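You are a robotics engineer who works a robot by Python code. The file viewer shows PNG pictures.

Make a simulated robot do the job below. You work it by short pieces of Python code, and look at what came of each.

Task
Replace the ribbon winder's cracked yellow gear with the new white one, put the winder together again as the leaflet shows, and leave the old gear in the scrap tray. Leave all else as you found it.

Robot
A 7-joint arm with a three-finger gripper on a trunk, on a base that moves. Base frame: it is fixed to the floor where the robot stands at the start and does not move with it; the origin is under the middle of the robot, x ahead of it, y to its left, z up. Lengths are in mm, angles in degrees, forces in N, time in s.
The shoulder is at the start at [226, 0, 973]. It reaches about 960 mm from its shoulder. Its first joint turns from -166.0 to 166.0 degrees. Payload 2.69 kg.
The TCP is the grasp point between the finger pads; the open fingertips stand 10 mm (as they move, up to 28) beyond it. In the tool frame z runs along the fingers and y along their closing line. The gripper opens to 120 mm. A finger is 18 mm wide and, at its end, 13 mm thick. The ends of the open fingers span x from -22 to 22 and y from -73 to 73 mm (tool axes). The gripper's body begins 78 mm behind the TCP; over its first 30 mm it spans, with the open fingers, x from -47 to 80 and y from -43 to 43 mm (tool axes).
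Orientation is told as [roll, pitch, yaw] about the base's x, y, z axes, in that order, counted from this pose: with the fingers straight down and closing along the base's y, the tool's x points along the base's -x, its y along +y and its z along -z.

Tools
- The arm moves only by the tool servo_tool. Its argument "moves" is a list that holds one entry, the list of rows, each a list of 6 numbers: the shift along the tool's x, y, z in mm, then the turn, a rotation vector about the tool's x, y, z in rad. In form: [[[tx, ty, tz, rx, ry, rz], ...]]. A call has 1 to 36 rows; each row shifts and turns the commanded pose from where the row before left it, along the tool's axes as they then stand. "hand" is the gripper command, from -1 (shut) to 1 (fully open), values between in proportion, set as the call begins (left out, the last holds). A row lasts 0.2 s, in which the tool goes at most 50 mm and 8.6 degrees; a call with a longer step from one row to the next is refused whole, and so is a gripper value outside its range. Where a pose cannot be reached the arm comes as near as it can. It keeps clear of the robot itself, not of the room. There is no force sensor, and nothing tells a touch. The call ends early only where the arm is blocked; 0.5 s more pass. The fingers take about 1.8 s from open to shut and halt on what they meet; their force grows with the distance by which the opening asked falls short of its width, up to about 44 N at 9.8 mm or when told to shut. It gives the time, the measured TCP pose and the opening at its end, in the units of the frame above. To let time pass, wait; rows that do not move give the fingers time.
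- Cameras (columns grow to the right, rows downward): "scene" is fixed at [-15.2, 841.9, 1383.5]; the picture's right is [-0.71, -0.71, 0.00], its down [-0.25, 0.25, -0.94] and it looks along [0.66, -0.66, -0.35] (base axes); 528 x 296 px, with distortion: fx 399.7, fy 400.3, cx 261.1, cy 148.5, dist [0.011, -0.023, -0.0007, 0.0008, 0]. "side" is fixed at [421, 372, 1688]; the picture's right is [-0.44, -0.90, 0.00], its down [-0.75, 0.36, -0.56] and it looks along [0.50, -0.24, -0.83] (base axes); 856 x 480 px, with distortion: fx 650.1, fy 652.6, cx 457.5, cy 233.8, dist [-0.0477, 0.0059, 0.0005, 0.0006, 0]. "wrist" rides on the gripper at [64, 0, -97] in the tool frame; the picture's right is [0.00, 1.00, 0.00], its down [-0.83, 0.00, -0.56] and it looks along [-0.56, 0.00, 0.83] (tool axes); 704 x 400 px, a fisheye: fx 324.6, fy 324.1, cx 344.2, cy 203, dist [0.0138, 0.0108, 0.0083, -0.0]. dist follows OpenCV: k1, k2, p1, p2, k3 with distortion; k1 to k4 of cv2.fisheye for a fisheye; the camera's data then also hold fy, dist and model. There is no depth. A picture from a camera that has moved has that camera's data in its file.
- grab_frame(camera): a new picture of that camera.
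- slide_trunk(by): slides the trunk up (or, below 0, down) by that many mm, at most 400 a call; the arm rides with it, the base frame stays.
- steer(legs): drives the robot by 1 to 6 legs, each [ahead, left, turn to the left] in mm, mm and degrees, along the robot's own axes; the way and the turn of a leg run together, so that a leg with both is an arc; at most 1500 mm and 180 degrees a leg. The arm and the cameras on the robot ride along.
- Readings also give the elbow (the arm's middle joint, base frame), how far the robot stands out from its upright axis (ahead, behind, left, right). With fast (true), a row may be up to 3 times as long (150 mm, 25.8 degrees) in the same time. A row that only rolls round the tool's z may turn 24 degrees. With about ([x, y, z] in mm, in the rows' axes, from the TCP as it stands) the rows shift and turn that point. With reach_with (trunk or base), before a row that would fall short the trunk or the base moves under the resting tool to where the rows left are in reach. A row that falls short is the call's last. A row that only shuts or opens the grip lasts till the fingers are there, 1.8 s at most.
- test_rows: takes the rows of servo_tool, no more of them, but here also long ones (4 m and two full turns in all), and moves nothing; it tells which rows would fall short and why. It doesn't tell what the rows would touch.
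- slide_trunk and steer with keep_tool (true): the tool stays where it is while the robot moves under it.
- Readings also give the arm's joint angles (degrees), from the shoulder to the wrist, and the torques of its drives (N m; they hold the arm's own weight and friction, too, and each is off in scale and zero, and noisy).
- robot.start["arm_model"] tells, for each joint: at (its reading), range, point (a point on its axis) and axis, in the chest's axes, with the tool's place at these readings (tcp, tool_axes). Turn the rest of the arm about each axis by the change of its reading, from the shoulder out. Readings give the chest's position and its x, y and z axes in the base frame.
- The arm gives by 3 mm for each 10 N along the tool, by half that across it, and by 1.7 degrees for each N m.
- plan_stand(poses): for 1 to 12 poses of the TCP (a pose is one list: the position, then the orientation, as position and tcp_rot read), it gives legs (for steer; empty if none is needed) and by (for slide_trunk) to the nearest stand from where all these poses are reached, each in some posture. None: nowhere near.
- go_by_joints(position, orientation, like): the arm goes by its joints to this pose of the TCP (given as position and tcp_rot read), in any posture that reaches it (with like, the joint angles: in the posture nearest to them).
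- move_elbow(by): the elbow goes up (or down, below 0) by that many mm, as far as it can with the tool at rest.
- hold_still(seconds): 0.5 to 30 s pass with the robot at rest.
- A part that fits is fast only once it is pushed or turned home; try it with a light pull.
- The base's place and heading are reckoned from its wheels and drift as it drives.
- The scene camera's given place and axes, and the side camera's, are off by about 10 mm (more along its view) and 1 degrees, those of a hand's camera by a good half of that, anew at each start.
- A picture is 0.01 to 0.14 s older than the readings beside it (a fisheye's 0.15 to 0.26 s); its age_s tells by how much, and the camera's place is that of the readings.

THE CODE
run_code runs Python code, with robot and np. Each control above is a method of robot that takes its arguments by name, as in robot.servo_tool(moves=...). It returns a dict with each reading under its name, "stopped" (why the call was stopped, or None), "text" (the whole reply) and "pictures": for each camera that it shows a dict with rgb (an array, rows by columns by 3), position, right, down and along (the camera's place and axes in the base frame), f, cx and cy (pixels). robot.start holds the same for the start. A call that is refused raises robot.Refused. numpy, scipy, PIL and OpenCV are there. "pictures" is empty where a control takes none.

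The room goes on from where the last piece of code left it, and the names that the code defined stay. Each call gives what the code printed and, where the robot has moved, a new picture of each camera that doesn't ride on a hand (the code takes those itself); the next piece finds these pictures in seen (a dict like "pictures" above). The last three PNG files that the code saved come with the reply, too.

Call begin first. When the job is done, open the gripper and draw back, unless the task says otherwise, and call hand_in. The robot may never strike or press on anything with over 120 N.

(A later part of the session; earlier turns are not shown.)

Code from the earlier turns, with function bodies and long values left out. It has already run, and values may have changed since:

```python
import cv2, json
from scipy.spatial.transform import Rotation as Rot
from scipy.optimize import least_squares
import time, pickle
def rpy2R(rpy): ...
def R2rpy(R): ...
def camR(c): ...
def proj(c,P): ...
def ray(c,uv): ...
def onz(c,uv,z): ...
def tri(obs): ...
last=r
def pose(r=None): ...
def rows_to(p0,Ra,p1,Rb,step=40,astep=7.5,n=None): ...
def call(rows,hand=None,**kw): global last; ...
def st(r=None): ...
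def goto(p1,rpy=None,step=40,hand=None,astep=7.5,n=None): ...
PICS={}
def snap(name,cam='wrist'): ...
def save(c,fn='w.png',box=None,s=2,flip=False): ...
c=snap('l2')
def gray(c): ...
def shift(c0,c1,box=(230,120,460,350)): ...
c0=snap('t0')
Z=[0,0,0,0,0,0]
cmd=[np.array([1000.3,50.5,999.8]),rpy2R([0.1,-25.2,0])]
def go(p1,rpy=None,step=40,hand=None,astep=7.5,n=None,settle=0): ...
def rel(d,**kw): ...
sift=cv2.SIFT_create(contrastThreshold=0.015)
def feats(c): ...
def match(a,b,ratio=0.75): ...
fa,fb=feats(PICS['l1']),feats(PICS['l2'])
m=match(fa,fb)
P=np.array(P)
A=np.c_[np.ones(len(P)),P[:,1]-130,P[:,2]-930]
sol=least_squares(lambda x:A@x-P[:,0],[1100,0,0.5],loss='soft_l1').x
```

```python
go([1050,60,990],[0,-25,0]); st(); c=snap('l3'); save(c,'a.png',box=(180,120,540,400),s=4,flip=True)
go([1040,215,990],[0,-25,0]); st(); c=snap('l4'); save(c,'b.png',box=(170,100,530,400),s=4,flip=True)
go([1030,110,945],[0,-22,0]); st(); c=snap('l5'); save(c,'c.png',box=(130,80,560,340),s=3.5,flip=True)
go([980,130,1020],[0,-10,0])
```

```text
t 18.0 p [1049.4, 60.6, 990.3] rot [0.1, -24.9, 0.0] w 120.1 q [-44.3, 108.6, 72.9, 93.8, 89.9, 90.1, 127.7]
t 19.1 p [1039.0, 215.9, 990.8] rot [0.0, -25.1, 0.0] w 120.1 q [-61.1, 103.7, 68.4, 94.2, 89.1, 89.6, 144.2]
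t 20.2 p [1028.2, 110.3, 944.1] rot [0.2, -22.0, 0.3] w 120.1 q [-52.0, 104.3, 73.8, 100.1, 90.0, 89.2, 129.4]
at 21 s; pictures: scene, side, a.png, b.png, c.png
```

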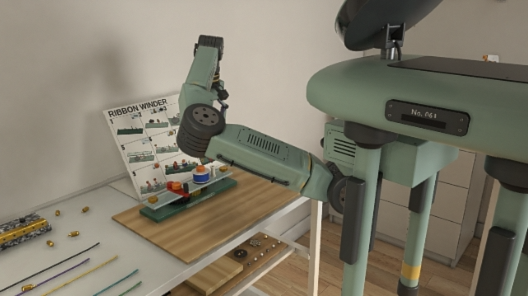

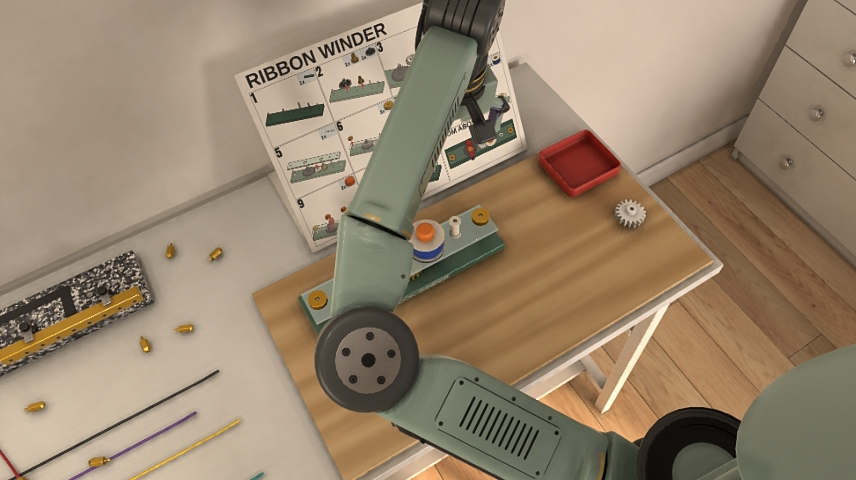

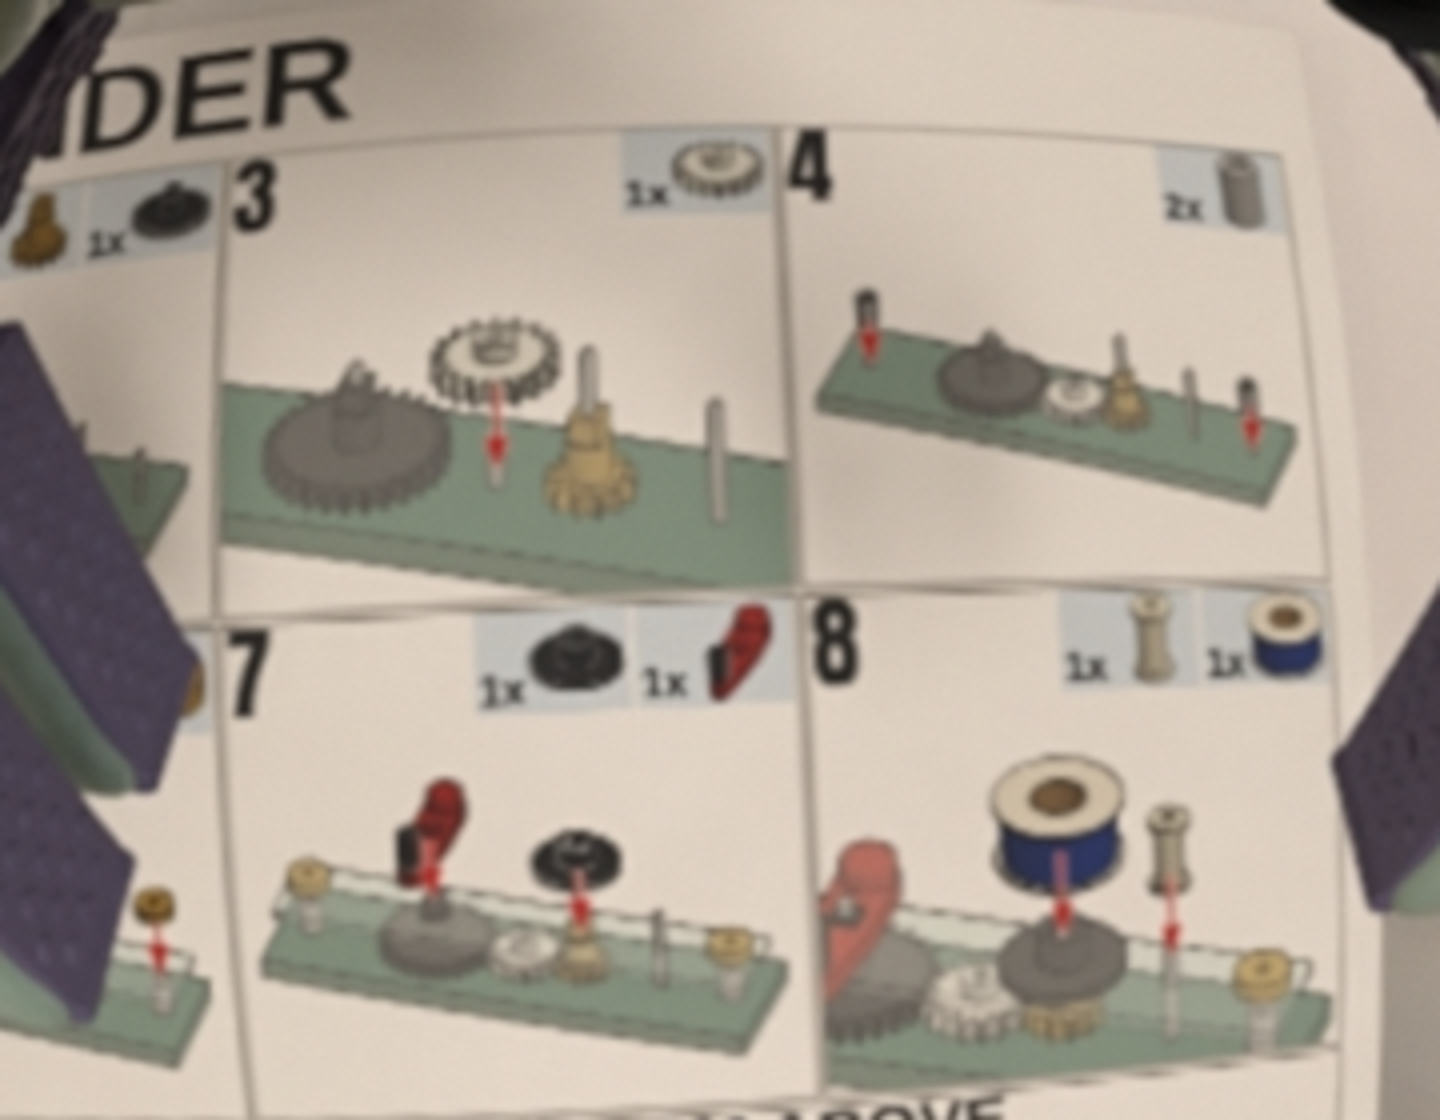

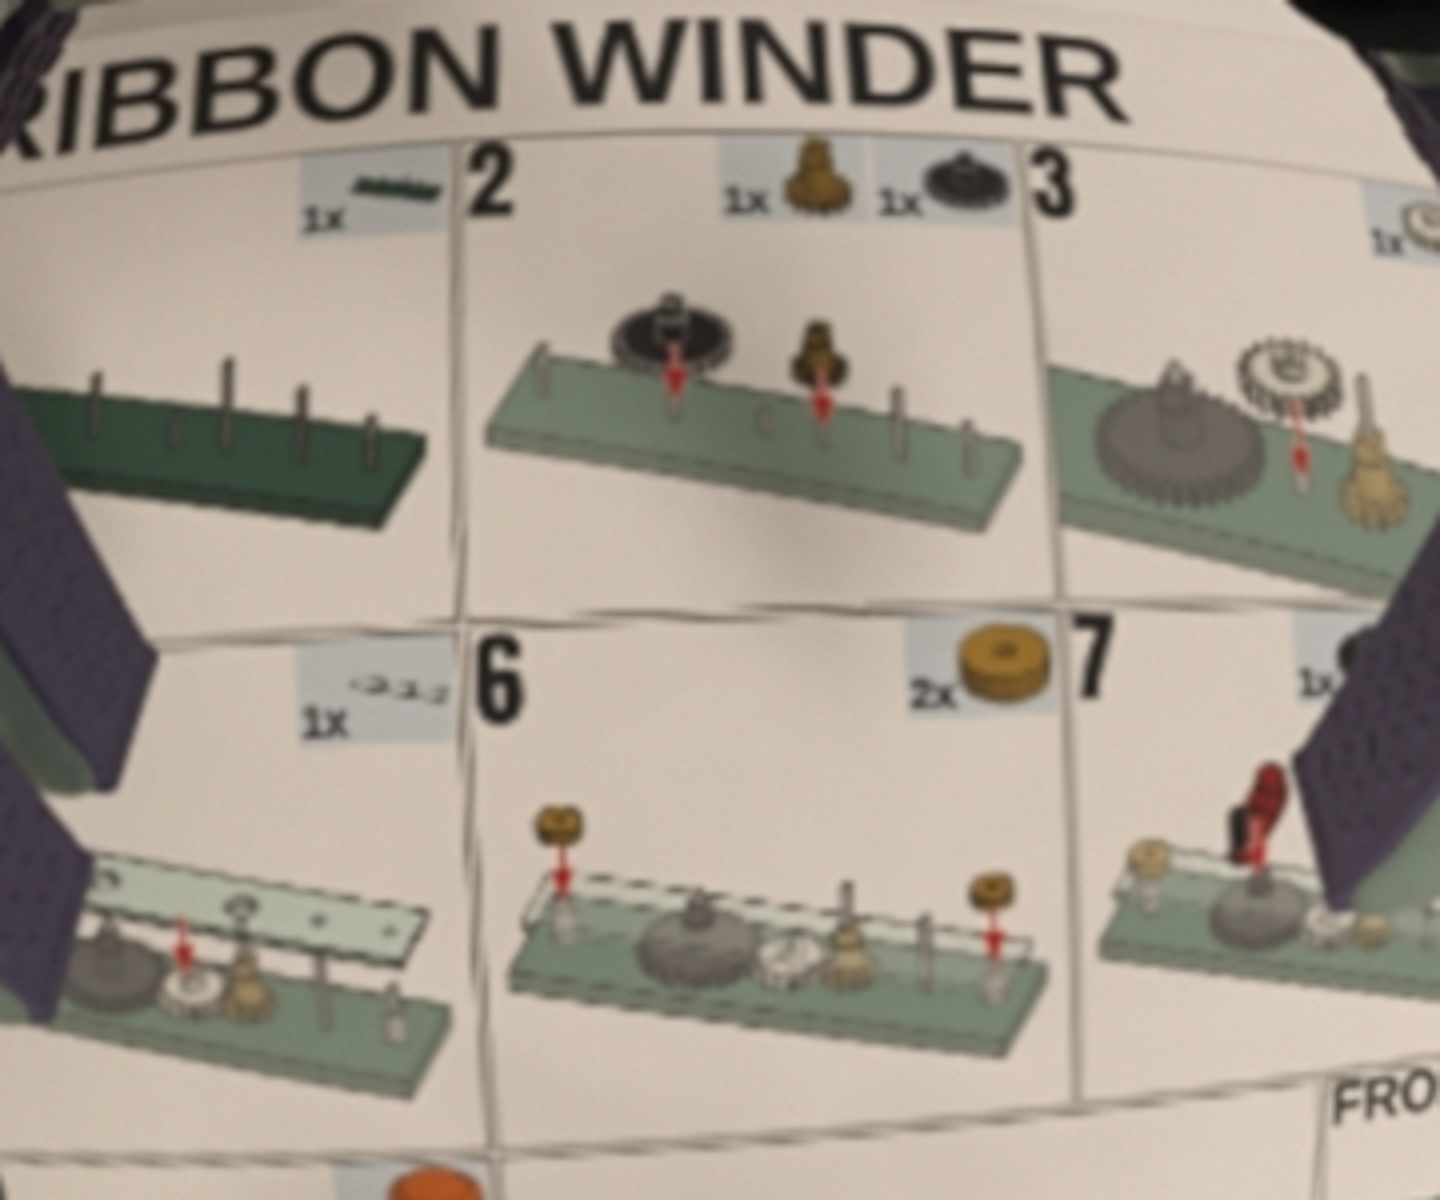

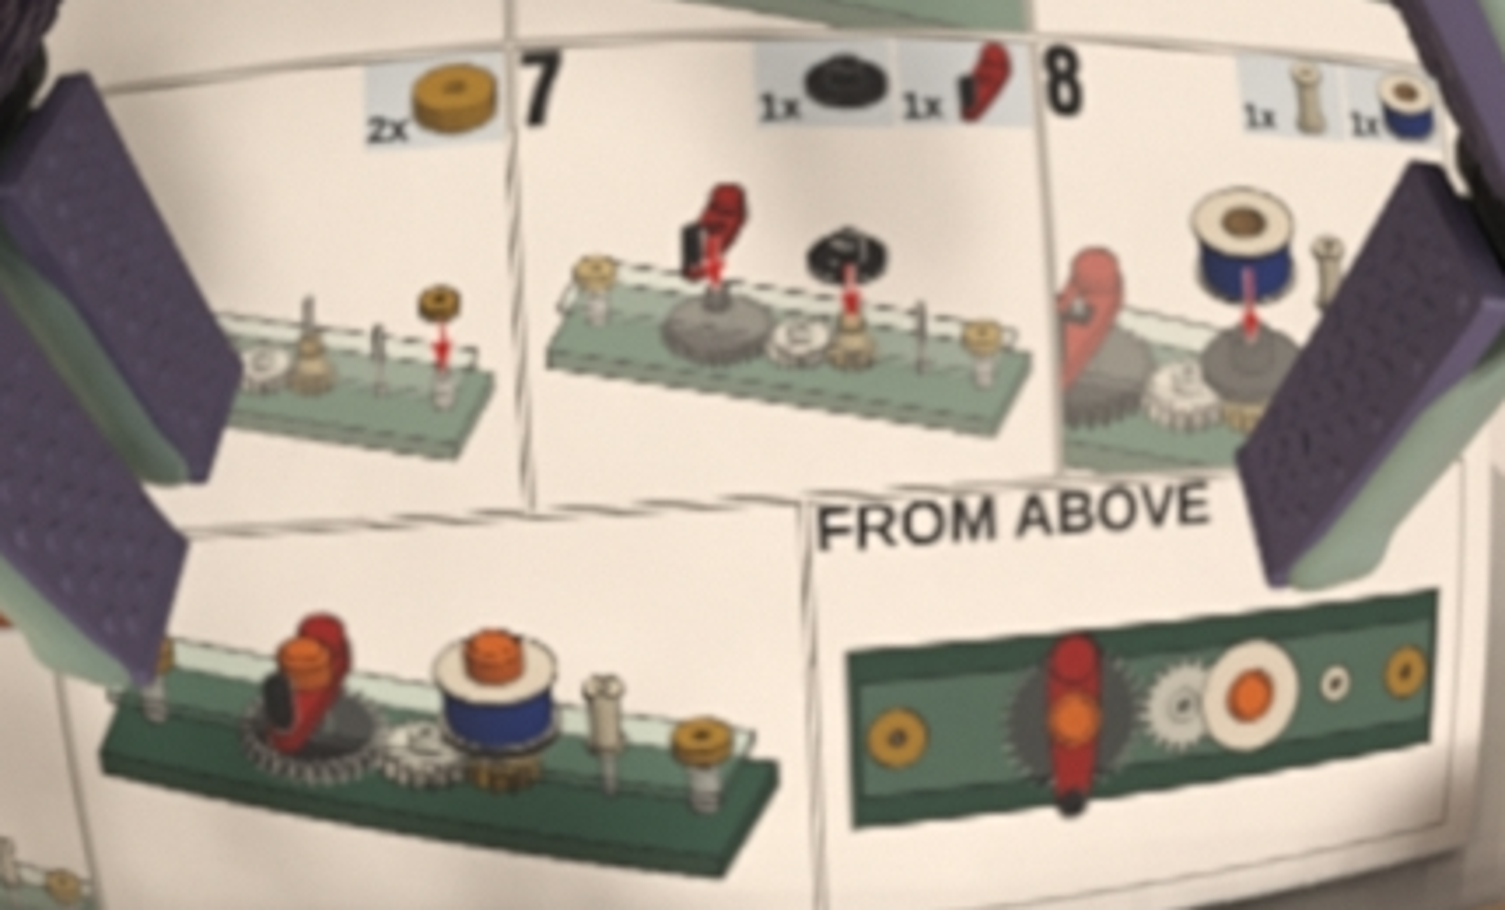

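```python
AM=robot.start['arm_model']
def fk(q,chest=None):
    T=np.eye(4); pts=[]
    for i in range(7):
        a=np.array(AM['axis'][i]); p=np.array(AM['point'][i]); 
        pts.append(T[:3,:3]@p+T[:3,3])
        Ri=Rot.from_rotvec(a/np.linalg.norm(a)*np.radians(q[i]-AM['at'][i])).as_matrix()
        Ti=np.eye(4); Ti[:3,:3]=Ri; Ti[:3,3]=p-Ri@p; T=T@Ti
    ch=np.array(last['chest position']) if chest is None else chest
    return ch+T[:3,:3]@AM['tcp']+T[:3,3], T[:3,:3]@np.array(AM['tool_axes']).T, np.array(pts)+ch
print(fk(last['joint angles'])[0], last['position'], last['elbow'], fk(last['joint angles'])[2][3])
lo,hi=np.array(AM['range']).T
def ik(p,rpy,q0,w=0.003):
    R=rpy2R(rpy)
    def f(q):
        a,b,_=fk(q); return np.r_[a-p,Rot.from_matrix(b@R.T).as_rotvec()*300,w*(q-q0)]
    s=least_squares(f,np.clip(q0,lo+1,hi-1),bounds=(lo,hi)); return s.x,np.linalg.norm(s.fun[:6]),fk(s.x)[2][3]
for p in [(915,220,1000),(905,355,860),(932,78,860),(780,300,825),(780,0,825),(860,-150,825),(980,-140,850)]:
    for yaw in (-84,6,96):
        print(p,yaw,*ik(np.array(p,float),[0,0,yaw],np.array([30,115,-70,105,-60,105,0.])))
```

```text
[ 977.8   130.13 1019.41] [977.1, 129.8, 1020.8] [690.5, 353.4, 1108.8] [ 691.31  352.97 1109.3 ]
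(915, 220, 1000) -84 [ 38.2  109.52 -67.77  95.38 -67.23 108.89 -31.12] 8.48035603146906e-05 [ 742.88  -70.57 1105.93]
(915, 220, 1000) 6 [  35.36  103.6   -62.64   95.38  -72.26  115.   -118.69] 0.0002957159905674067 [ 759.95  -63.83 1073.49]
(915, 220, 1000) 96 [ 42.96 124.   -79.45  95.38 -54.98  95.66 141.44] 0.0003218427750325348 [ 698.95  -64.71 1179.75]
(905, 355, 860) -84 [ 22.11 103.25 -83.41  98.71 -75.86  94.34 -18.1 ] 6.480072102225479e-05 [ 796.54   11.83 1059.53]
(905, 355, 860) 6 [  21.43   98.81  -79.68   98.71  -79.6    98.73 -107.13] 0.000262998324948997 [ 802.48   13.55 1034.46]
(905, 355, 860) 96 [  21.06  124.   -101.94   98.72  -56.99   75.27  153.61] 0.0003984162655627859 [ 754.3    34.38 1168.34]
(932, 78, 860) -84 [ 58.03  99.23 -78.77 106.1  -77.9   98.06 -46.17] 0.00013171617830296767 [ 676.45 -171.33 1037.58]
(932, 78, 860) 6 [  57.02   94.86  -75.52  106.1   -81.13  102.47 -135.34] 0.00032959815302795057 [ 683.02 -170.84 1012.34]
(932, 78, 860) 96 [ 58.9  124.   -97.47 106.1  -58.3   75.01 124.64] 0.00034076736996011627 [ 644.96 -128.85 1170.59]
(780, 300, 825) -84 [ 34.83 101.56 -80.85 127.4  -75.29  90.12  -2.49] 8.975645042350456e-05 [ 768.03  -61.36 1050.67]
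(780, 300, 825) 6 [ 33.39  94.14 -77.31 127.4  -78.92  97.48 -90.8 ] 0.0002346870891279212 [ 777.82  -57.67 1006.8 ]
(780, 300, 825) 96 [ 36.45 124.   -91.49 127.41 -62.5   69.09 169.33] 0.0005296648530223535 [ 720.98  -38.41 1173.63]
(780, 0, 825) -84 [ 85.19  91.03 -74.7  133.28 -78.62 100.35 -46.74] 0.0002351675175918379 [ 523.57 -244.81  988.82]
(780, 0, 825) 6 [  83.24   84.55  -71.7   133.29  -81.26  107.02 -135.52] 0.00043352363446003367 [ 535.1  -242.12  949.89]
(780, 0, 825) 96 [ 90.4  124.   -87.92 133.29 -62.68  68.8  122.31] 0.0004066023503980587 [ 492.65 -187.15 1175.46]
(860, -150, 825) -84 [ 86.82  95.49 -81.17 106.8  -82.13  96.81 -75.13] 0.00022151976816726633 [ 514.14 -244.5  1012.9 ]
(860, -150, 825) 6 [  86.33   92.67  -79.08  106.81  -84.21   99.65 -164.79] 0.0004155358094920574 [ 517.05 -245.5   996.48]
(860, -150, 825) 96 [  86.19  121.91 -101.46  106.81  -61.19   71.68   96.58] 0.0003019705756744507 [ 514.53 -195.49 1157.43]
(980, -140, 850) -84 [ 67.53  99.4  -84.01  82.28 -81.41  97.12 -80.23] 0.00021947746934441144 [ 627.44 -203.4  1035.52]
(980, -140, 850) 6 [  67.3    97.5   -81.85   82.29  -83.56   99.02 -169.97] 0.00043777823829638734 [ 629.23 -204.34 1025.03]
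(980, -140, 850) 96 [ 67.07 112.95 -99.78  82.29 -65.81  84.11  95.96] 0.00023413413032498644 [ 621.57 -183.09 1107.94]
at 21 s; pictures: none, as the robot has not moved
```

```python
go([820,130,1130],[0,0,0]); st()
q,e,el=ik(np.array([820,130,1130.]),[0,0,-84],np.array([45,120,-65,100,-55,110,-30.])); print(q,e,el)
try:
    last=robot.go_by_joints(position=[820,130,1100],orientation=[0,0,-84],like=[float(x) for x in q]); print(last['text'])
    cmd=[np.array([820,130,1100.]),rpy2R([0,0,-84])]
except robot.Refused as ex: print('refused',ex)
```

```text
t 23.3 p [818.3, 129.2, 1129.9] rot [0.0, 0.0, 0.1] w 120.1 q [-65.7, 123.5, 53.5, 96.5, 48.0, 115.4, 127.9]
[ 59.85 124.   -54.06  96.24 -47.78 115.   -38.49] 0.13247074097866862 [ 628.15 -122.74 1191.58]
refused it found no way there; nothing moved
at 23 s; pictures: scene, side
```

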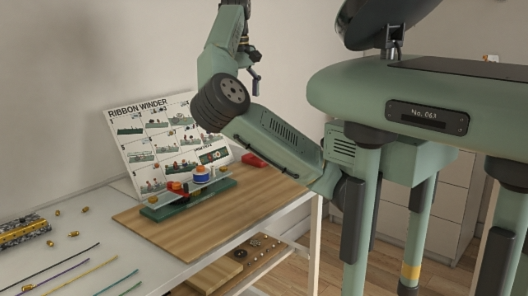

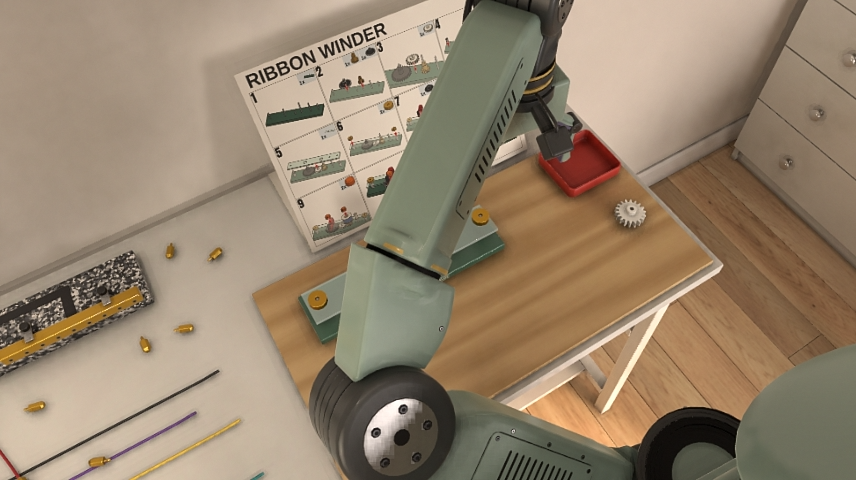

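```python
go([850,-100,1060],[0,0,0]); go([850,-380,1010],[0,0,0]); st()
q,e,el=ik(np.array([850,-380,1010.]),[0,0,-84],np.array([70,112,-70,45,-70,110,-70.])); print(q,e,el)
try:
    last=robot.go_by_joints(position=[850,-380,1010],orientation=[0,0,-84],like=[float(x) for x in q]); print(last['text'])
    cmd=[np.array([850,-380,1010.]),rpy2R([0,0,-84])]
except robot.Refused as ex: print('refused',ex)
```

```text
t 28.2 p [850.0, -380.6, 1009.8] rot [0.2, 0.1, 0.2] w 120.1 q [24.8, 115.6, 89.4, 49.0, 70.4, 107.1, 103.1]
[  77.88  110.53  -78.2    49.24  -81.27  111.96 -120.8 ] 0.0001506841215325843 [ 563.41 -209.17 1105.76]
refused it found no way there; nothing moved
at 28 s; pictures: scene, side
```

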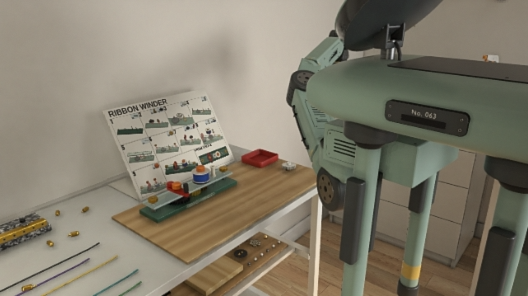

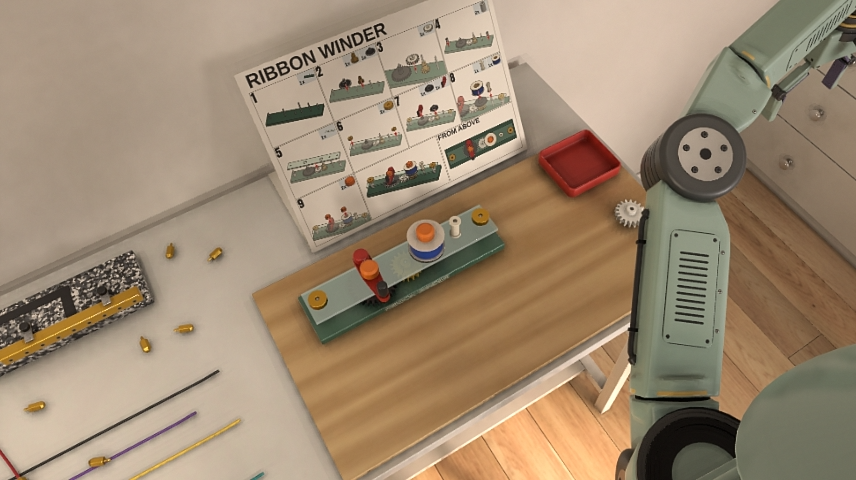

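```python
done=False
for yaw,q7 in [(96,60),(140,20),(50,105),(180,-25)]:
    q,e,el=ik(np.array([850,-380,1010.]),[0,0,yaw],np.array([70,112,-70,45,-70,110,q7])); print(yaw,q,e,el)
    try:
        last=robot.go_by_joints(position=[850,-380,1010],orientation=[0,0,yaw],like=[float(x) for x in q]); print(last['text'])
        cmd=[np.array([850,-380,1010.]),rpy2R([0,0,yaw])]; done=True; break
    except robot.Refused as ex: print('refused',ex)
```

```text
96 [ 78.05 111.26 -79.78  49.25 -79.68 111.22  59.06] 2.9830041862285147e-05 [ 562.41 -208.06 1109.16]
refused it found no way there; nothing moved
140 [ 78.03 111.19 -79.64  49.24 -79.83 111.29  15.07] 2.449566584151547e-05 [ 562.51 -208.17 1108.85]
refused it found no way there; nothing moved
50 [ 78.05 111.28 -79.82  49.25 -79.64 111.2  105.06] 3.190598386434777e-05 [ 562.38 -208.04 1109.24]
refused it found no way there; nothing moved
180 [ 78.04 111.28 -79.82  49.24 -79.65 111.21 -24.94] 3.181074875402138e-05 [ 562.42 -208.03 1109.24]
refused it found no way there; nothing moved
at 28 s; pictures: scene, side
```

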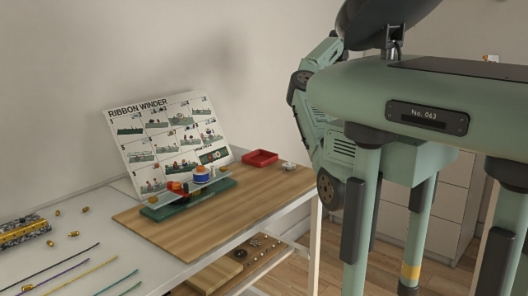

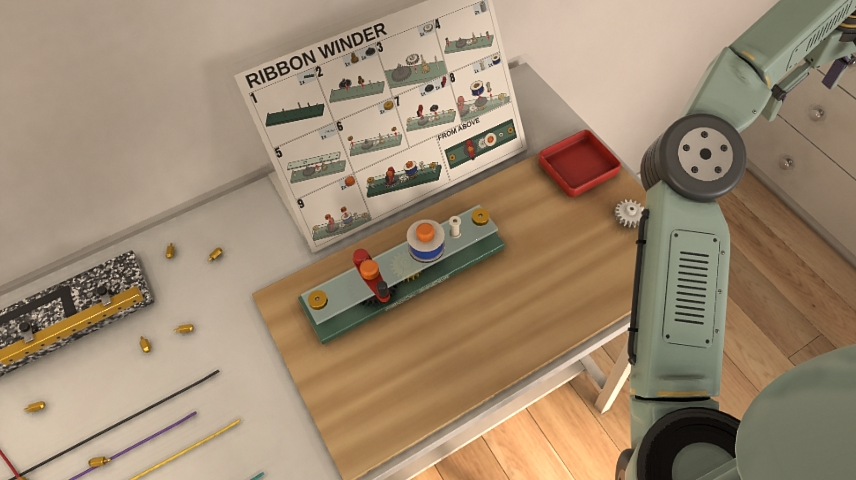

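```python
go([860,-130,1000],[0,0,0],settle=2); snap('k0')
views=[([900,0,980],[0,0,6]),([920,100,960],[0,0,6]),([920,200,960],[0,-15,6]),([900,300,960],[0,0,6]),([900,220,1010],[15,-10,0]),([900,180,1010],[-15,-10,0]),
([920,200,970],[0,0,50]),([930,100,970],[0,0,50]),([930,60,960],[0,0,96]),([925,160,960],[0,0,96]),([915,260,960],[0,0,96]),([905,340,950],[0,0,96]),
([930,200,990],[0,-15,96]),([920,200,990],[15,0,96]),([920,200,990],[-15,0,96]),([920,200,980],[0,0,140]),([920,220,980],[0,0,186]),([960,150,1000],[0,-10,-25])]
for i,(p,o) in enumerate(views):
    go(p,o,settle=2); snap('k%d'%(i+1)); st()
ims=[PICS['k%d'%i]['rgb'] for i in (2,3,4,9,10,11,12,17)]
save(np.vstack([np.hstack(ims[i:i+2]) for i in range(0,8,2)]),'a.png',s=1)
```

```text
t 31.8 p [900.3, 1.3, 981.4] rot [-0.1, 0.1, 6.0] w 120.1 q [-41.2, 111.2, 70.3, 100.6, 64.7, 104.0, 107.9]
t 32.8 p [919.4, 100.5, 960.8] rot [-0.2, 0.1, 6.0] w 120.1 q [-52.8, 107.2, 70.1, 101.2, 68.3, 105.1, 119.8]
!! off by [-4.1 -1.   2.9] 0.12 None
t 34.0 p [915.9, 199.0, 962.9] rot [0.1, -15.0, 5.9] w 120.1 q [-69.8, 102.9, 64.6, 112.1, 80.0, 98.7, 128.3]
t 35.2 p [898.8, 299.3, 962.4] rot [-0.2, 0.1, 6.1] w 120.1 q [-75.4, 107.7, 71.7, 97.5, 69.2, 104.8, 146.3]
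t 36.4 p [899.3, 220.0, 1012.4] rot [15.6, -9.9, 0.0] w 120.1 q [-70.4, 119.0, 68.2, 108.0, 73.6, 103.0, 136.2]
t 37.9 p [898.5, 179.4, 1012.1] rot [-14.9, -10.1, -0.1] w 120.1 q [-72.3, 104.7, 60.5, 104.6, 61.8, 96.3, 139.0]
t 40.0 p [918.4, 198.1, 971.6] rot [0.1, 0.0, 50.2] w 120.1 q [-66.0, 115.0, 75.6, 98.6, 62.6, 99.3, 91.8]
t 41.2 p [928.6, 99.0, 970.8] rot [0.3, -0.1, 50.1] w 120.1 q [-53.4, 114.8, 75.6, 98.3, 63.1, 99.6, 79.7]
t 43.0 p [927.9, 59.7, 961.3] rot [0.3, -0.2, 96.1] w 120.1 q [-48.5, 115.3, 77.6, 98.4, 62.8, 97.9, 29.4]
t 44.2 p [923.3, 158.8, 960.5] rot [0.4, -0.2, 95.8] w 120.1 q [-60.8, 112.5, 74.9, 99.7, 64.8, 100.2, 39.9]
t 45.3 p [913.9, 260.0, 961.5] rot [0.4, -0.2, 95.9] w 120.1 q [-70.6, 109.7, 73.6, 97.2, 67.7, 103.1, 52.1]
t 46.3 p [902.7, 341.0, 951.9] rot [0.4, -0.2, 95.9] w 120.1 q [-77.0, 107.2, 74.1, 93.6, 71.2, 104.4, 62.7]
t 47.7 p [929.8, 199.7, 991.7] rot [0.1, -15.6, 96.1] w 120.1 q [-57.6, 119.2, 78.5, 95.3, 70.3, 108.9, 43.6]
t 48.7 p [917.4, 198.7, 991.5] rot [15.4, -0.2, 96.0] w 120.1 q [-56.1, 113.1, 77.8, 83.6, 57.4, 115.5, 47.8]
t 50.0 p [917.8, 199.2, 991.5] rot [-15.0, -0.3, 96.3] w 120.1 q [-72.2, 112.0, 66.6, 108.9, 72.7, 93.7, 40.8]
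t 51.9 p [918.7, 199.6, 980.8] rot [-0.1, 0.0, 140.1] w 120.1 q [-65.7, 115.1, 74.6, 97.6, 62.6, 100.5, 2.1]
t 53.8 p [919.4, 220.1, 981.3] rot [0.0, 0.1, -174.0] w 120.1 q [-67.5, 115.1, 74.7, 96.6, 62.8, 100.8, -41.1]
!! off by [-4.8  9.2 -1.6] 17.95 None
t 57.9 p [955.2, 159.2, 998.4] rot [1.3, -9.1, -43.1] w 120.1 q [-64.9, 123.7, 79.6, 95.5, 55.4, 86.2, -172.4]
at 58 s; pictures: scene, side, a.png
```

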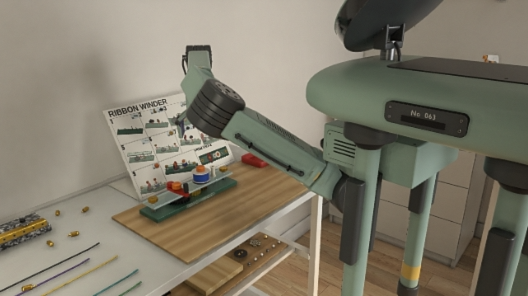

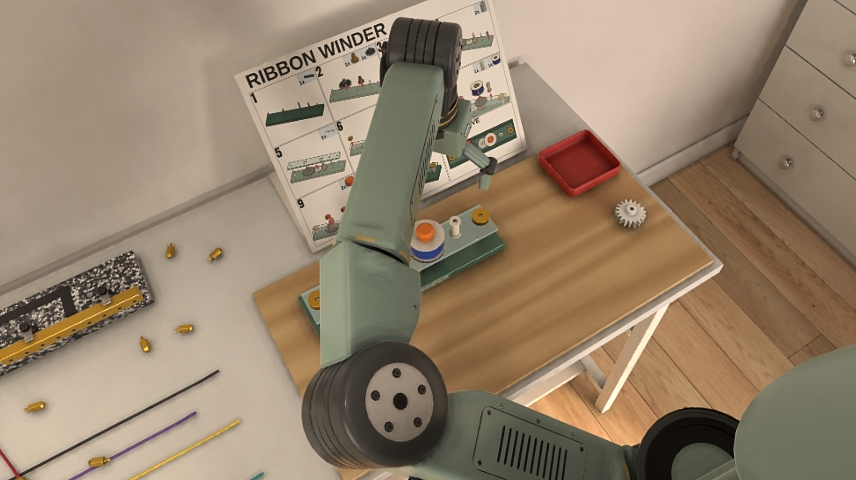

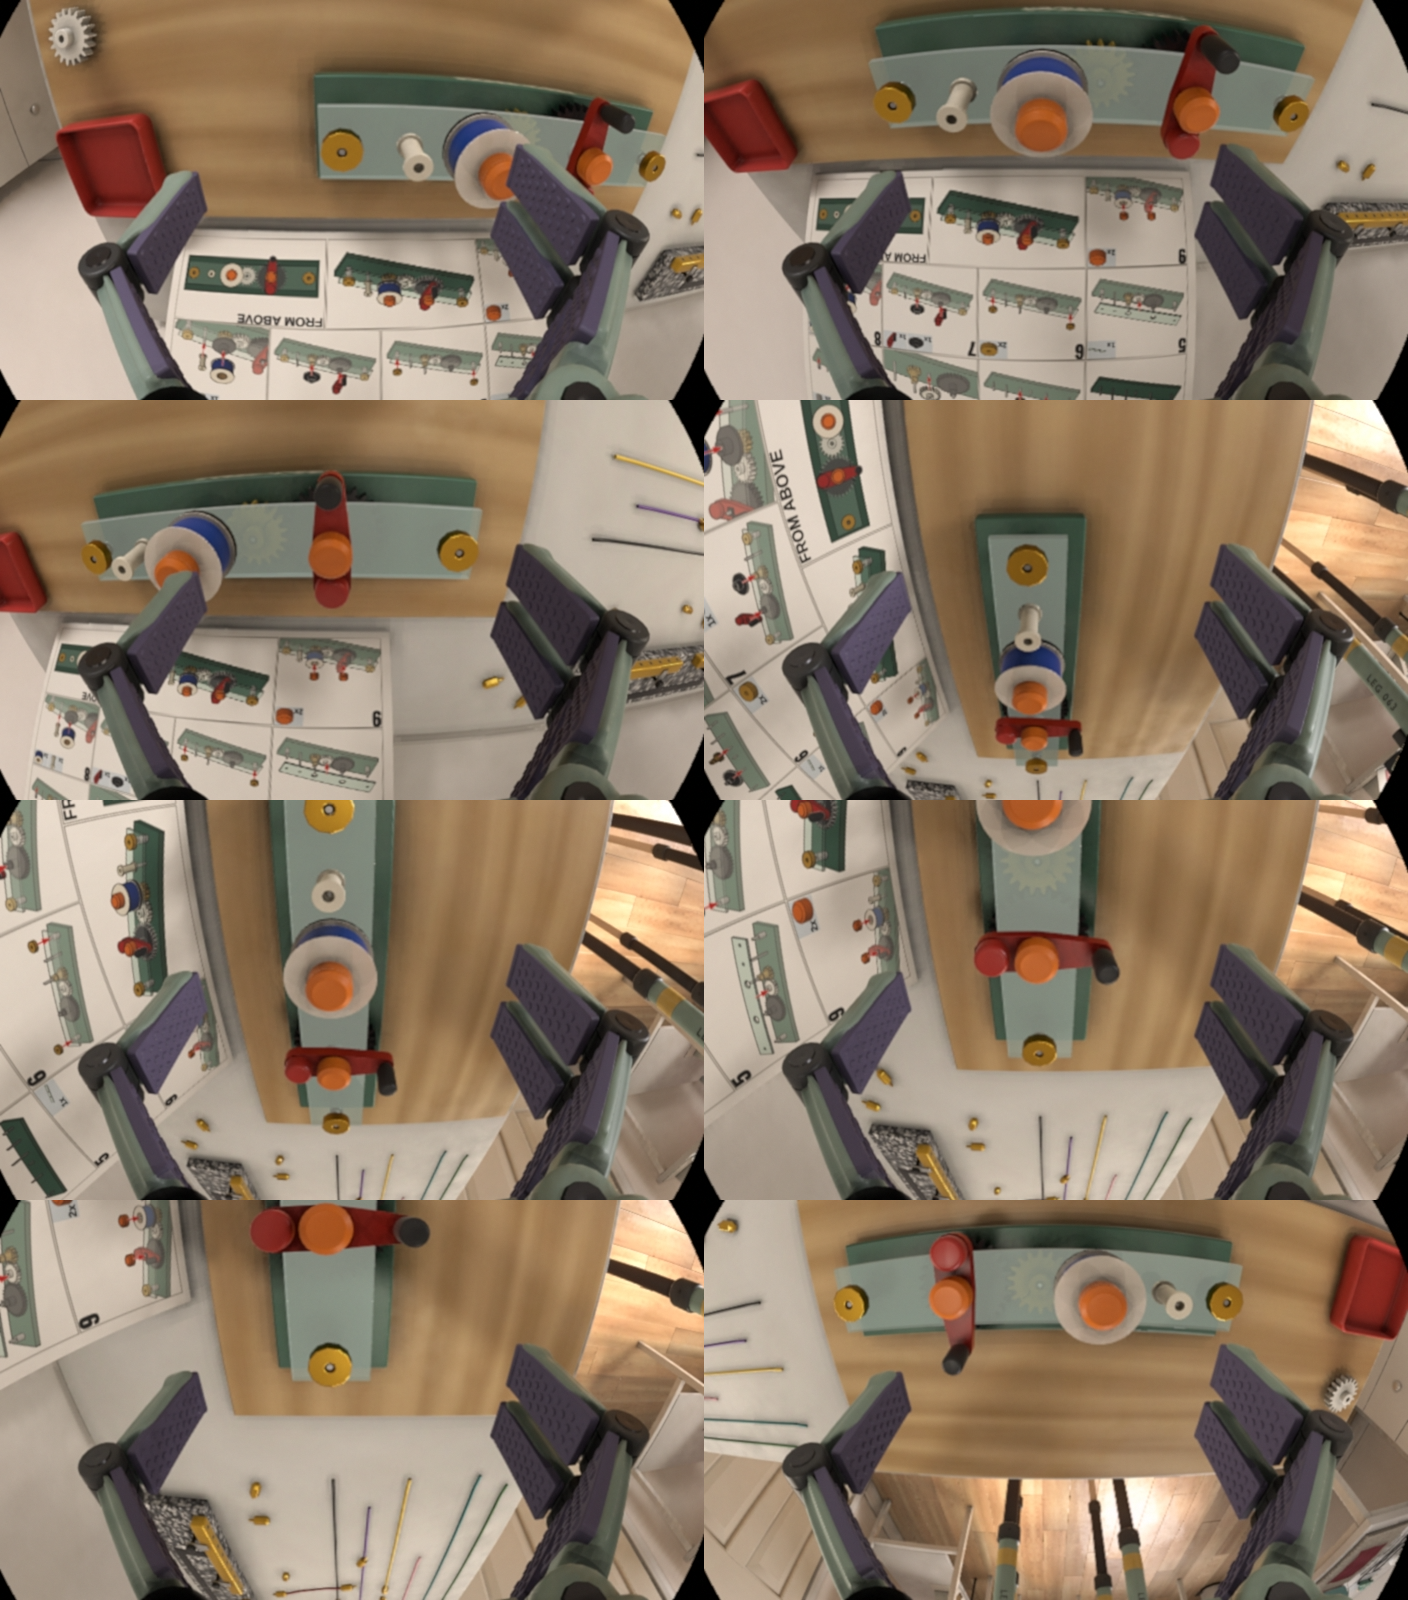

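```python
print(last['text'])
cmd=list(pose())
go([930,170,1000],[0,0,220]); go([930,170,1000],[0,0,96],settle=1); st()
names=['l0','l1','l2','l3','l4','l5']+['k%d'%i for i in range(18)]
G=np.array([gray(PICS[n]) for n in names]).astype(float)
fm=np.zeros((400,704),np.uint8)
cv2.fillPoly(fm,[np.array([(165,168),(205,165),(213,210),(160,295),(150,310),(215,399),(120,399),(72,262),(110,238)]),np.array([(510,138),(550,143),(610,205),(655,220),(655,260),(635,290),(625,399),(505,399),(530,320),(485,240),(495,195)])],255)
yy,xx=np.mgrid[:400,:704]; fm[np.hypot(xx-344,yy-203)>345]=255
FMASK=fm
F={}
for n in names:
    p,d=feats(PICS[n]); ok=fm[np.clip(p[:,1].astype(int),0,399),np.clip(p[:,0].astype(int),0,703)]==0
    F[n]=(p[ok],d[ok])
print([len(F[n][0]) for n in names])
par={}
def find(x):
    while par.setdefault(x,x)!=x: par[x]=par[par[x]]; x=par[x]
    return x
RY={n:ray(PICS[n],F[n][0]) for n in names}
for i,a in enumerate(names):
    for b in names[i+1:]:
        m=match(F[a],F[b],0.7)
        if len(m)<5: continue
        da,db=RY[a][m[:,0]],RY[b][m[:,1]]; t=PICS[b]['position']-PICS[a]['position']
        nn=np.cross(da,db); s=np.linalg.norm(nn,axis=1); 
        ta=np.einsum('ij,ij->i',np.cross(t,db),nn)/s**2; tb=np.einsum('ij,ij->i',np.cross(t,da),nn)/s**2
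        gap=np.abs(nn@t)/s
        ok=(ta>90)&(tb>90)&(ta<500)&(tb<500)&(gap<10)&(s>0.08)
        for u,v in m[ok]: par[find((a,u))]=find((b,v))
tr={}
for k in list(par): tr.setdefault(find(k),[]).append(k)
tracks=[t for t in tr.values() if len(t)>=3 and len(set(x[0] for x in t))==len(t)]
print(len(tracks), {n:sum(any(x[0]==n for x in t) for t in tracks) for n in names})
c=PICS['k5']; R=rpy2R(c['rpy']); print(R.T@(c['position']-c['tcp']), camR(c)@R)
c=PICS['k10']; R=rpy2R(c['rpy']); print(R.T@(c['position']-c['tcp']), camR(c)@R)
```

```text
time_s: 57.9
position: [955.2, 159.2, 998.4]
tcp_rot: [1.3, -9.1, -43.1]
width: 120.1
joint angles: [-64.9, 123.7, 79.6, 95.5, 55.4, 86.2, -172.4]
joint torques: [-0.62, 16.46, -6.08, -2.69, 0.01, -0.35, -0.15]
elbow: [614.9, 364.6, 1178.5]
out of reach, approached as far as the arm can: row 18 (row 18: joint 2, 7 at its end (1 is at the shoulder); short by 3.0 mm and 3.0 degrees)
joints allow a turn about the tool's z of: [350.0, 0.0]
trunk travel left (down, up): [-550.0, 63.0]
robot x, y, heading: [235.6, 109.0, 0.1]
stands out: [788.0, 306.0, 332.0, 306.0]
chest position: [359.7, 110.5, 972.7]
chest axes: [[1.0, 0.0011, -0.0003], [-0.0011, 1.0, -0.0002], [0.0003, 0.0002, 1.0]]
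t 64.7 p [929.3, 168.4, 1001.1] rot [0.1, 0.0, 96.0] w 120.1 q [-58.1, 109.4, 68.0, 94.2, 67.7, 109.3, 40.3]
[1787, 1649, 1538, 1641, 1732, 1628, 791, 1088, 1278, 1415, 979, 1959, 1765, 1645, 1571, 1161, 1085, 1028, 841, 1389, 1306, 1425, 1302, 764]
1633 {'l0': 534, 'l1': 640, 'l2': 636, 'l3': 671, 'l4': 665, 'l5': 613, 'k0': 121, 'k1': 310, 'k2': 458, 'k3': 468, 'k4': 296, 'k5': 397, 'k6': 479, 'k7': 493, 'k8': 413, 'k9': 298, 'k10': 257, 'k11': 207, 'k12': 73, 'k13': 291, 'k14': 253, 'k15': 364, 'k16': 120, 'k17': 16}
[ 65.19  -0.68 -96.11] [[ 0.    1.    0.  ]
 [-0.83  0.   -0.56]
 [-0.56 -0.    0.83]]
[ 62.42   0.32 -97.32] [[ 0.01  1.    0.  ]
 [-0.83  0.01 -0.55]
 [-0.55  0.    0.83]]
at 65 s; pictures: scene, side
```

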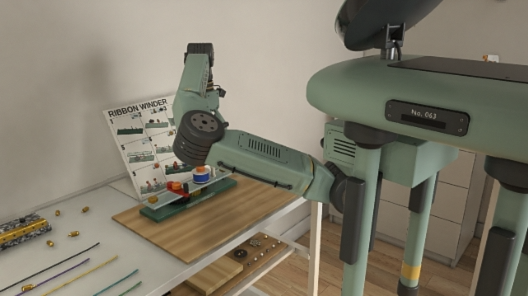

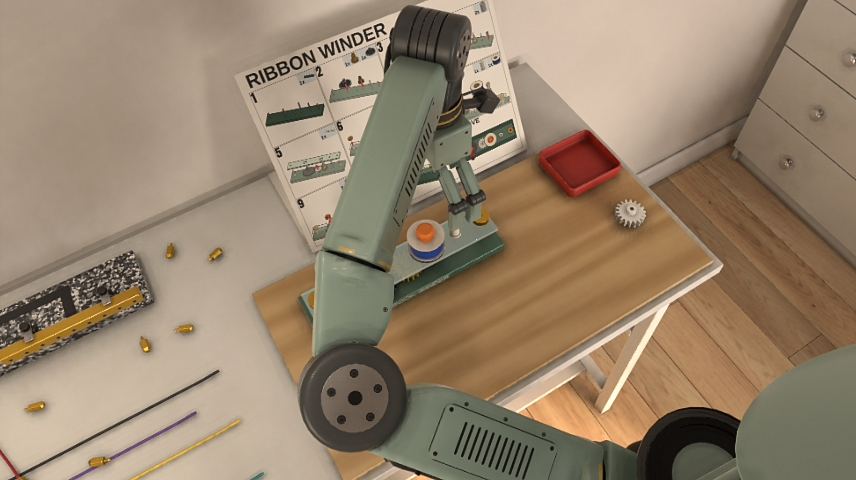

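```python
import scipy.sparse as sp, scipy.sparse.linalg as spl
WC=PICS['k5']
def fproj(q):
    d=WC['dist']; r=np.hypot(q[...,0],q[...,1]); th=np.arctan2(r,q[...,2])
    td=th*(1+d[0]*th**2+d[1]*th**4+d[2]*th**6+d[3]*th**8); s=td/np.maximum(r,1e-9)
    return np.stack([WC['f']*q[...,0]*s+WC['cx'],WC['fy']*q[...,1]*s+WC['cy']],-1)
# nominal mount
Ms=[];ts=[]
for n in names:
    c=PICS[n]; R=rpy2R(c['rpy']); ts.append(R.T@(c['position']-c['tcp'])); Ms.append(camR(c)@R)
print(np.mean(ts,0),np.std(ts,0)); Mn=Rot.from_matrix(np.array(Ms)).mean().as_matrix(); print(Mn, np.degrees((Rot.from_matrix(np.array(Ms))*Rot.from_matrix(Mn).inv()).as_rotvec()).std(0))
tn=np.mean(ts,0)
def runBA(names,tracks_uv,iters=12,sig_t=0.9,sig_r=0.15):
    ni={n:i for i,n in enumerate(names)}
    ci=np.array([ni[n] for t in tracks_uv for n,uv in t]); pi=np.array([j for j,t in enumerate(tracks_uv) for _ in t]); UV=np.array([uv for t in tracks_uv for n,uv in t])
    X=np.array([tri([(PICS[n],uv) for n,uv in t])[0] for t in tracks_uv])
    C=np.array([PICS[n]['position'] for n in names],float); Rc=Rot.from_matrix(np.array([camR(PICS[n]) for n in names])).as_matrix()
    C0=C.copy(); Rc0=Rc.copy(); N=len(names); he=np.zeros(6)
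    def prior(C,Rc,he):
        return np.c_[(np.einsum('nij,nj->ni',Rc0,C-C0)-he[:3])/sig_t,(Rot.from_matrix(Rc@Rc0.transpose(0,2,1)).as_rotvec()-he[3:])/np.radians(sig_r)]
    for it in range(iters):
        q=np.einsum('nij,nj->ni',Rc[ci],X[pi]-C[ci]); r=fproj(q)-UV
        Jq=np.stack([(fproj(q+1e-3*e)-fproj(q))/1e-3 for e in np.eye(3)],-1)
        e=np.linalg.norm(r,axis=1); sc=max(0.4,8*0.6**it); w=1/np.sqrt(1+(e/sc)**2)/0.5
        JX=Jq@Rc[ci]; sk=np.zeros((len(q),3,3)); sk[:,0,1]=q[:,2];sk[:,0,2]=-q[:,1];sk[:,1,0]=-q[:,2];sk[:,1,2]=q[:,0];sk[:,2,0]=q[:,1];sk[:,2,1]=-q[:,0]
        Jall=np.concatenate([-JX,Jq@sk,JX],-1)*w[:,None,None]
        cols=np.c_[ci[:,None]*6+np.arange(6),6*N+6+pi[:,None]*3+np.arange(3)]
        rows=np.arange(2*len(q)).reshape(-1,2)
        J=sp.coo_matrix((Jall.ravel(),(np.repeat(rows.ravel(),9),np.repeat(cols,2,0).ravel())),shape=(2*len(q),6*N+6+3*len(X)))
        Jp=sp.lil_matrix((6*N,J.shape[1]))
        for i in range(N):
            Jp[6*i:6*i+3,6*i:6*i+3]=Rc0[i]/sig_t; Jp[6*i:6*i+3,6*N:6*N+3]=-np.eye(3)/sig_t
            Jp[6*i+3:6*i+6,6*i+3:6*i+6]=np.eye(3)/np.radians(sig_r); Jp[6*i+3:6*i+6,6*N+3:6*N+6]=-np.eye(3)/np.radians(sig_r)
        J=sp.vstack([J,Jp]).tocsr(); rr=np.r_[(r*w[:,None]).ravel(),prior(C,Rc,he).ravel()]
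        H=(J.T@J+1e-3*sp.eye(J.shape[1])).tocsc(); d=-spl.spsolve(H,J.T@rr)
        dc=d[:6*N].reshape(N,6); C=C+dc[:,:3]; Rc=Rot.from_rotvec(dc[:,3:]).as_matrix()@Rc; he=he+d[6*N:6*N+6]; X=X+d[6*N+6:].reshape(-1,3)
    print('median err',np.median(e),'inl',np.mean(e<1),'he',he[:3],np.degrees(he[3:]))
    return C,Rc,he,X,e,ci,pi,prior(C,Rc,he)*np.r_[[sig_t]*3,[sig_r]*3]
TUV=[[(n,F[n][0][i]) for n,i in t] for t in tracks]
t0=time.time(); C,Rc,he,X,e,ci,pi,pr=runBA(names,TUV); print(time.time()-t0)
for i,n in enumerate(names):
    c=PICS[n]; R=rpy2R(c['rpy'])
    print(n,'vs cam reading',pr[i],' in tool frame',R.T@(C[i]-c['tcp']),np.degrees(Rot.from_matrix(Rc[i]@R@Mn.T).as_rotvec()))
```

```text
[ 63.88  -0.33 -96.88] [1.01 0.68 0.67]
[[ 0.    1.    0.  ]
 [-0.83  0.   -0.56]
 [-0.56  0.    0.83]] [0.1  0.08 0.08]
median err 0.2050785656609977 inl 0.9139204232337705 he [-2.62  0.07 -0.  ] [0.   0.39 0.18]
20.52838706970215
l0 vs cam reading [ 0.33  0.63  0.97 -0.3   0.36 -0.1 ]  in tool frame [ 62.94  -2.06 -97.6 ] [-0.39  0.91  0.15]
l1 vs cam reading [-0.16 -0.3  -0.05 -0.16  0.08  0.15]  in tool frame [ 64.73  -2.71 -97.51] [-0.3   0.45  0.29]
l2 vs cam reading [ 0.45  0.3  -0.05 -0.01 -0.07 -0.18]  in tool frame [ 64.36  -2.89 -97.03] [0.05 0.35 0.08]
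l3 vs cam reading [-0.57  0.78 -0.48 -0.17  0.03 -0.03]  in tool frame [ 64.12  -4.02 -97.11] [-0.04  0.29  0.21]
l4 vs cam reading [-3.26 -0.04  0.21  0.04 -0.08  0.11]  in tool frame [ 63.48  -7.17 -95.47] [0.2  0.31 0.22]
l5 vs cam reading [ 0.75 -0.51  0.72  0.31  0.03 -0.37]  in tool frame [ 63.67  -2.13 -96.95] [ 0.27  0.43 -0.13]
k0 vs cam reading [0.48 0.07 0.02 0.03 0.02 0.12]  in tool frame [ 64.13  -1.83 -97.25] [0.22 0.43 0.2 ]
k1 vs cam reading [-0.42  0.69  0.7  -0.   -0.03  0.  ]  in tool frame [ 65.09  -3.11 -96.73] [0.02 0.41 0.07]
k2 vs cam reading [ 1.07 -1.06 -0.48 -0.01  0.1   0.11]  in tool frame [ 64.8   -1.85 -97.34] [-0.03  0.56  0.16]
k3 vs cam reading [ 0.7  -0.43  1.15  0.1   0.06  0.1 ]  in tool frame [ 61.94  -1.92 -94.63] [0.17 0.43 0.21]
k4 vs cam reading [ 0.66 -0.06  0.35 -0.04  0.05  0.05]  in tool frame [ 64.98  -2.78 -96.  ] [0.04 0.52 0.11]
k5 vs cam reading [ 0.01 -0.12 -0.4   0.11 -0.21 -0.1 ]  in tool frame [ 65.44  -3.29 -96.42] [0.13 0.34 0.13]
k6 vs cam reading [ 0.74 -0.33 -0.07  0.14  0.02  0.04]  in tool frame [ 63.57  -3.01 -96.95] [0.03 0.26 0.17]
k7 vs cam reading [ 0.06 -1.31 -0.04  0.08 -0.03 -0.06]  in tool frame [ 63.44  -1.4  -96.75] [-0.06  0.43  0.12]
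k8 vs cam reading [-0.06 -1.44 -1.48  0.08 -0.12 -0.13]  in tool frame [ 64.    -2.6  -96.38] [0.04 0.27 0.07]
k9 vs cam reading [-0.17 -0.27  0.01 -0.02 -0.04 -0.01]  in tool frame [ 64.55  -4.01 -96.82] [0.12 0.26 0.25]
k10 vs cam reading [-0.7   0.76 -0.1  -0.21  0.01  0.05]  in tool frame [ 61.76  -3.   -97.86] [-0.29  0.35  0.35]
k11 vs cam reading [ 1.1   1.    0.79 -0.1  -0.13  0.12]  in tool frame [ 63.07  -2.79 -96.68] [-0.16  0.33  0.37]
k12 vs cam reading [-0.13 -0.15 -0.68  0.01 -0.03  0.05]  in tool frame [ 63.62  -3.05 -97.65] [-0.2   0.38  0.34]
k13 vs cam reading [-0.19  0.03 -1.56  0.17 -0.07 -0.07]  in tool frame [ 63.94  -2.54 -97.39] [0.11 0.26 0.22]
k14 vs cam reading [-0.35  0.8  -0.1  -0.03 -0.05  0.  ]  in tool frame [ 63.26  -3.22 -97.65] [-0.04  0.4   0.25]
k15 vs cam reading [-0.19  0.74  0.97  0.09  0.01 -0.  ]  in tool frame [ 63.85  -4.22 -97.45] [0.13 0.36 0.21]
k16 vs cam reading [-0.05 -0.19 -0.34 -0.13 -0.06  0.02]  in tool frame [ 63.64  -3.29 -97.61] [-0.08  0.36  0.12]
k17 vs cam reading [-0.1   0.4  -0.08  0.02  0.11  0.1 ]  in tool frame [ 62.96  -1.81 -96.91] [0.15 0.37 0.21]
at 65 s; pictures: none, as the robot has not moved
```

```python
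for i,n in enumerate(names):
    c=PICS[n]; c['pos0']=c['position'].copy(); c['R0']=camR(c); c['position']=C[i].copy(); c['right'],c['down'],c['along']=Rc[i]
tHE=np.array([63.9,-2.9,-96.9]); MHE=Rot.from_rotvec(he[3:]).as_matrix()@Mn
pts={'nutR':[('k2',(342,152)),('k3',(190,105)),('k4',(95,155)),('k9',(323,168)),('k10',(329,10)),('k17',(521,102))],
'nutL':[('k2',(652,165)),('k3',(590,116)),('k4',(458,153)),('k10',(336,324)),('k11',(335,252)),('k12',(329,167)),('k17',(146,105))],
'roller':[('k2',(418,167)),('k3',(247,119)),('k4',(122,169)),('k9',(323,241)),('k10',(329,96)),('k17',(475,106))],
'capS':[('k3',(337,130)),('k9',(325,302)),('k10',(328,194)),('k17',(399,109))],
'capC':[('k2',(597,167)),('k3',(494,113)),('k4',(330,156)),('k10',(334,277)),('k11',(334,162)),('k12',(326,29)),('k17',(245,99))],
'knob':[('k3',(520,58)),('k4',(328,92)),('k11',(402,173)),('k12',(413,32)),('k17',(250,163))],
'cw':[('k3',(478,147)),('k4',(332,194)),('k11',(286,162)),('k12',(270,30)),('k17',(243,51))]}
W={}
for k,v in pts.items():
    W[k],e=tri([(PICS[n],uv) for n,uv in v]); print(k,W[k],np.abs(e).max())
u=W['nutL']-W['nutR']; print(np.linalg.norm(u),np.degrees(np.arctan2(-u[0],u[1])))
```

```text
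nutR [942.13  97.64 866.28] 2.9
nutL [912.28 372.8  865.84] 1.9
roller [937.33 142.87 888.27] 1.0
capS [931.72 193.91 902.16] 2.4
capC [921.13 288.06 877.95] 0.9
knob [879.42 283.73 887.75] 2.0
cw [951.56 291.31 873.69] 1.9
276.7703707505323 6.1921411393846215
at 65 s; pictures: none, as the robot has not moved
```

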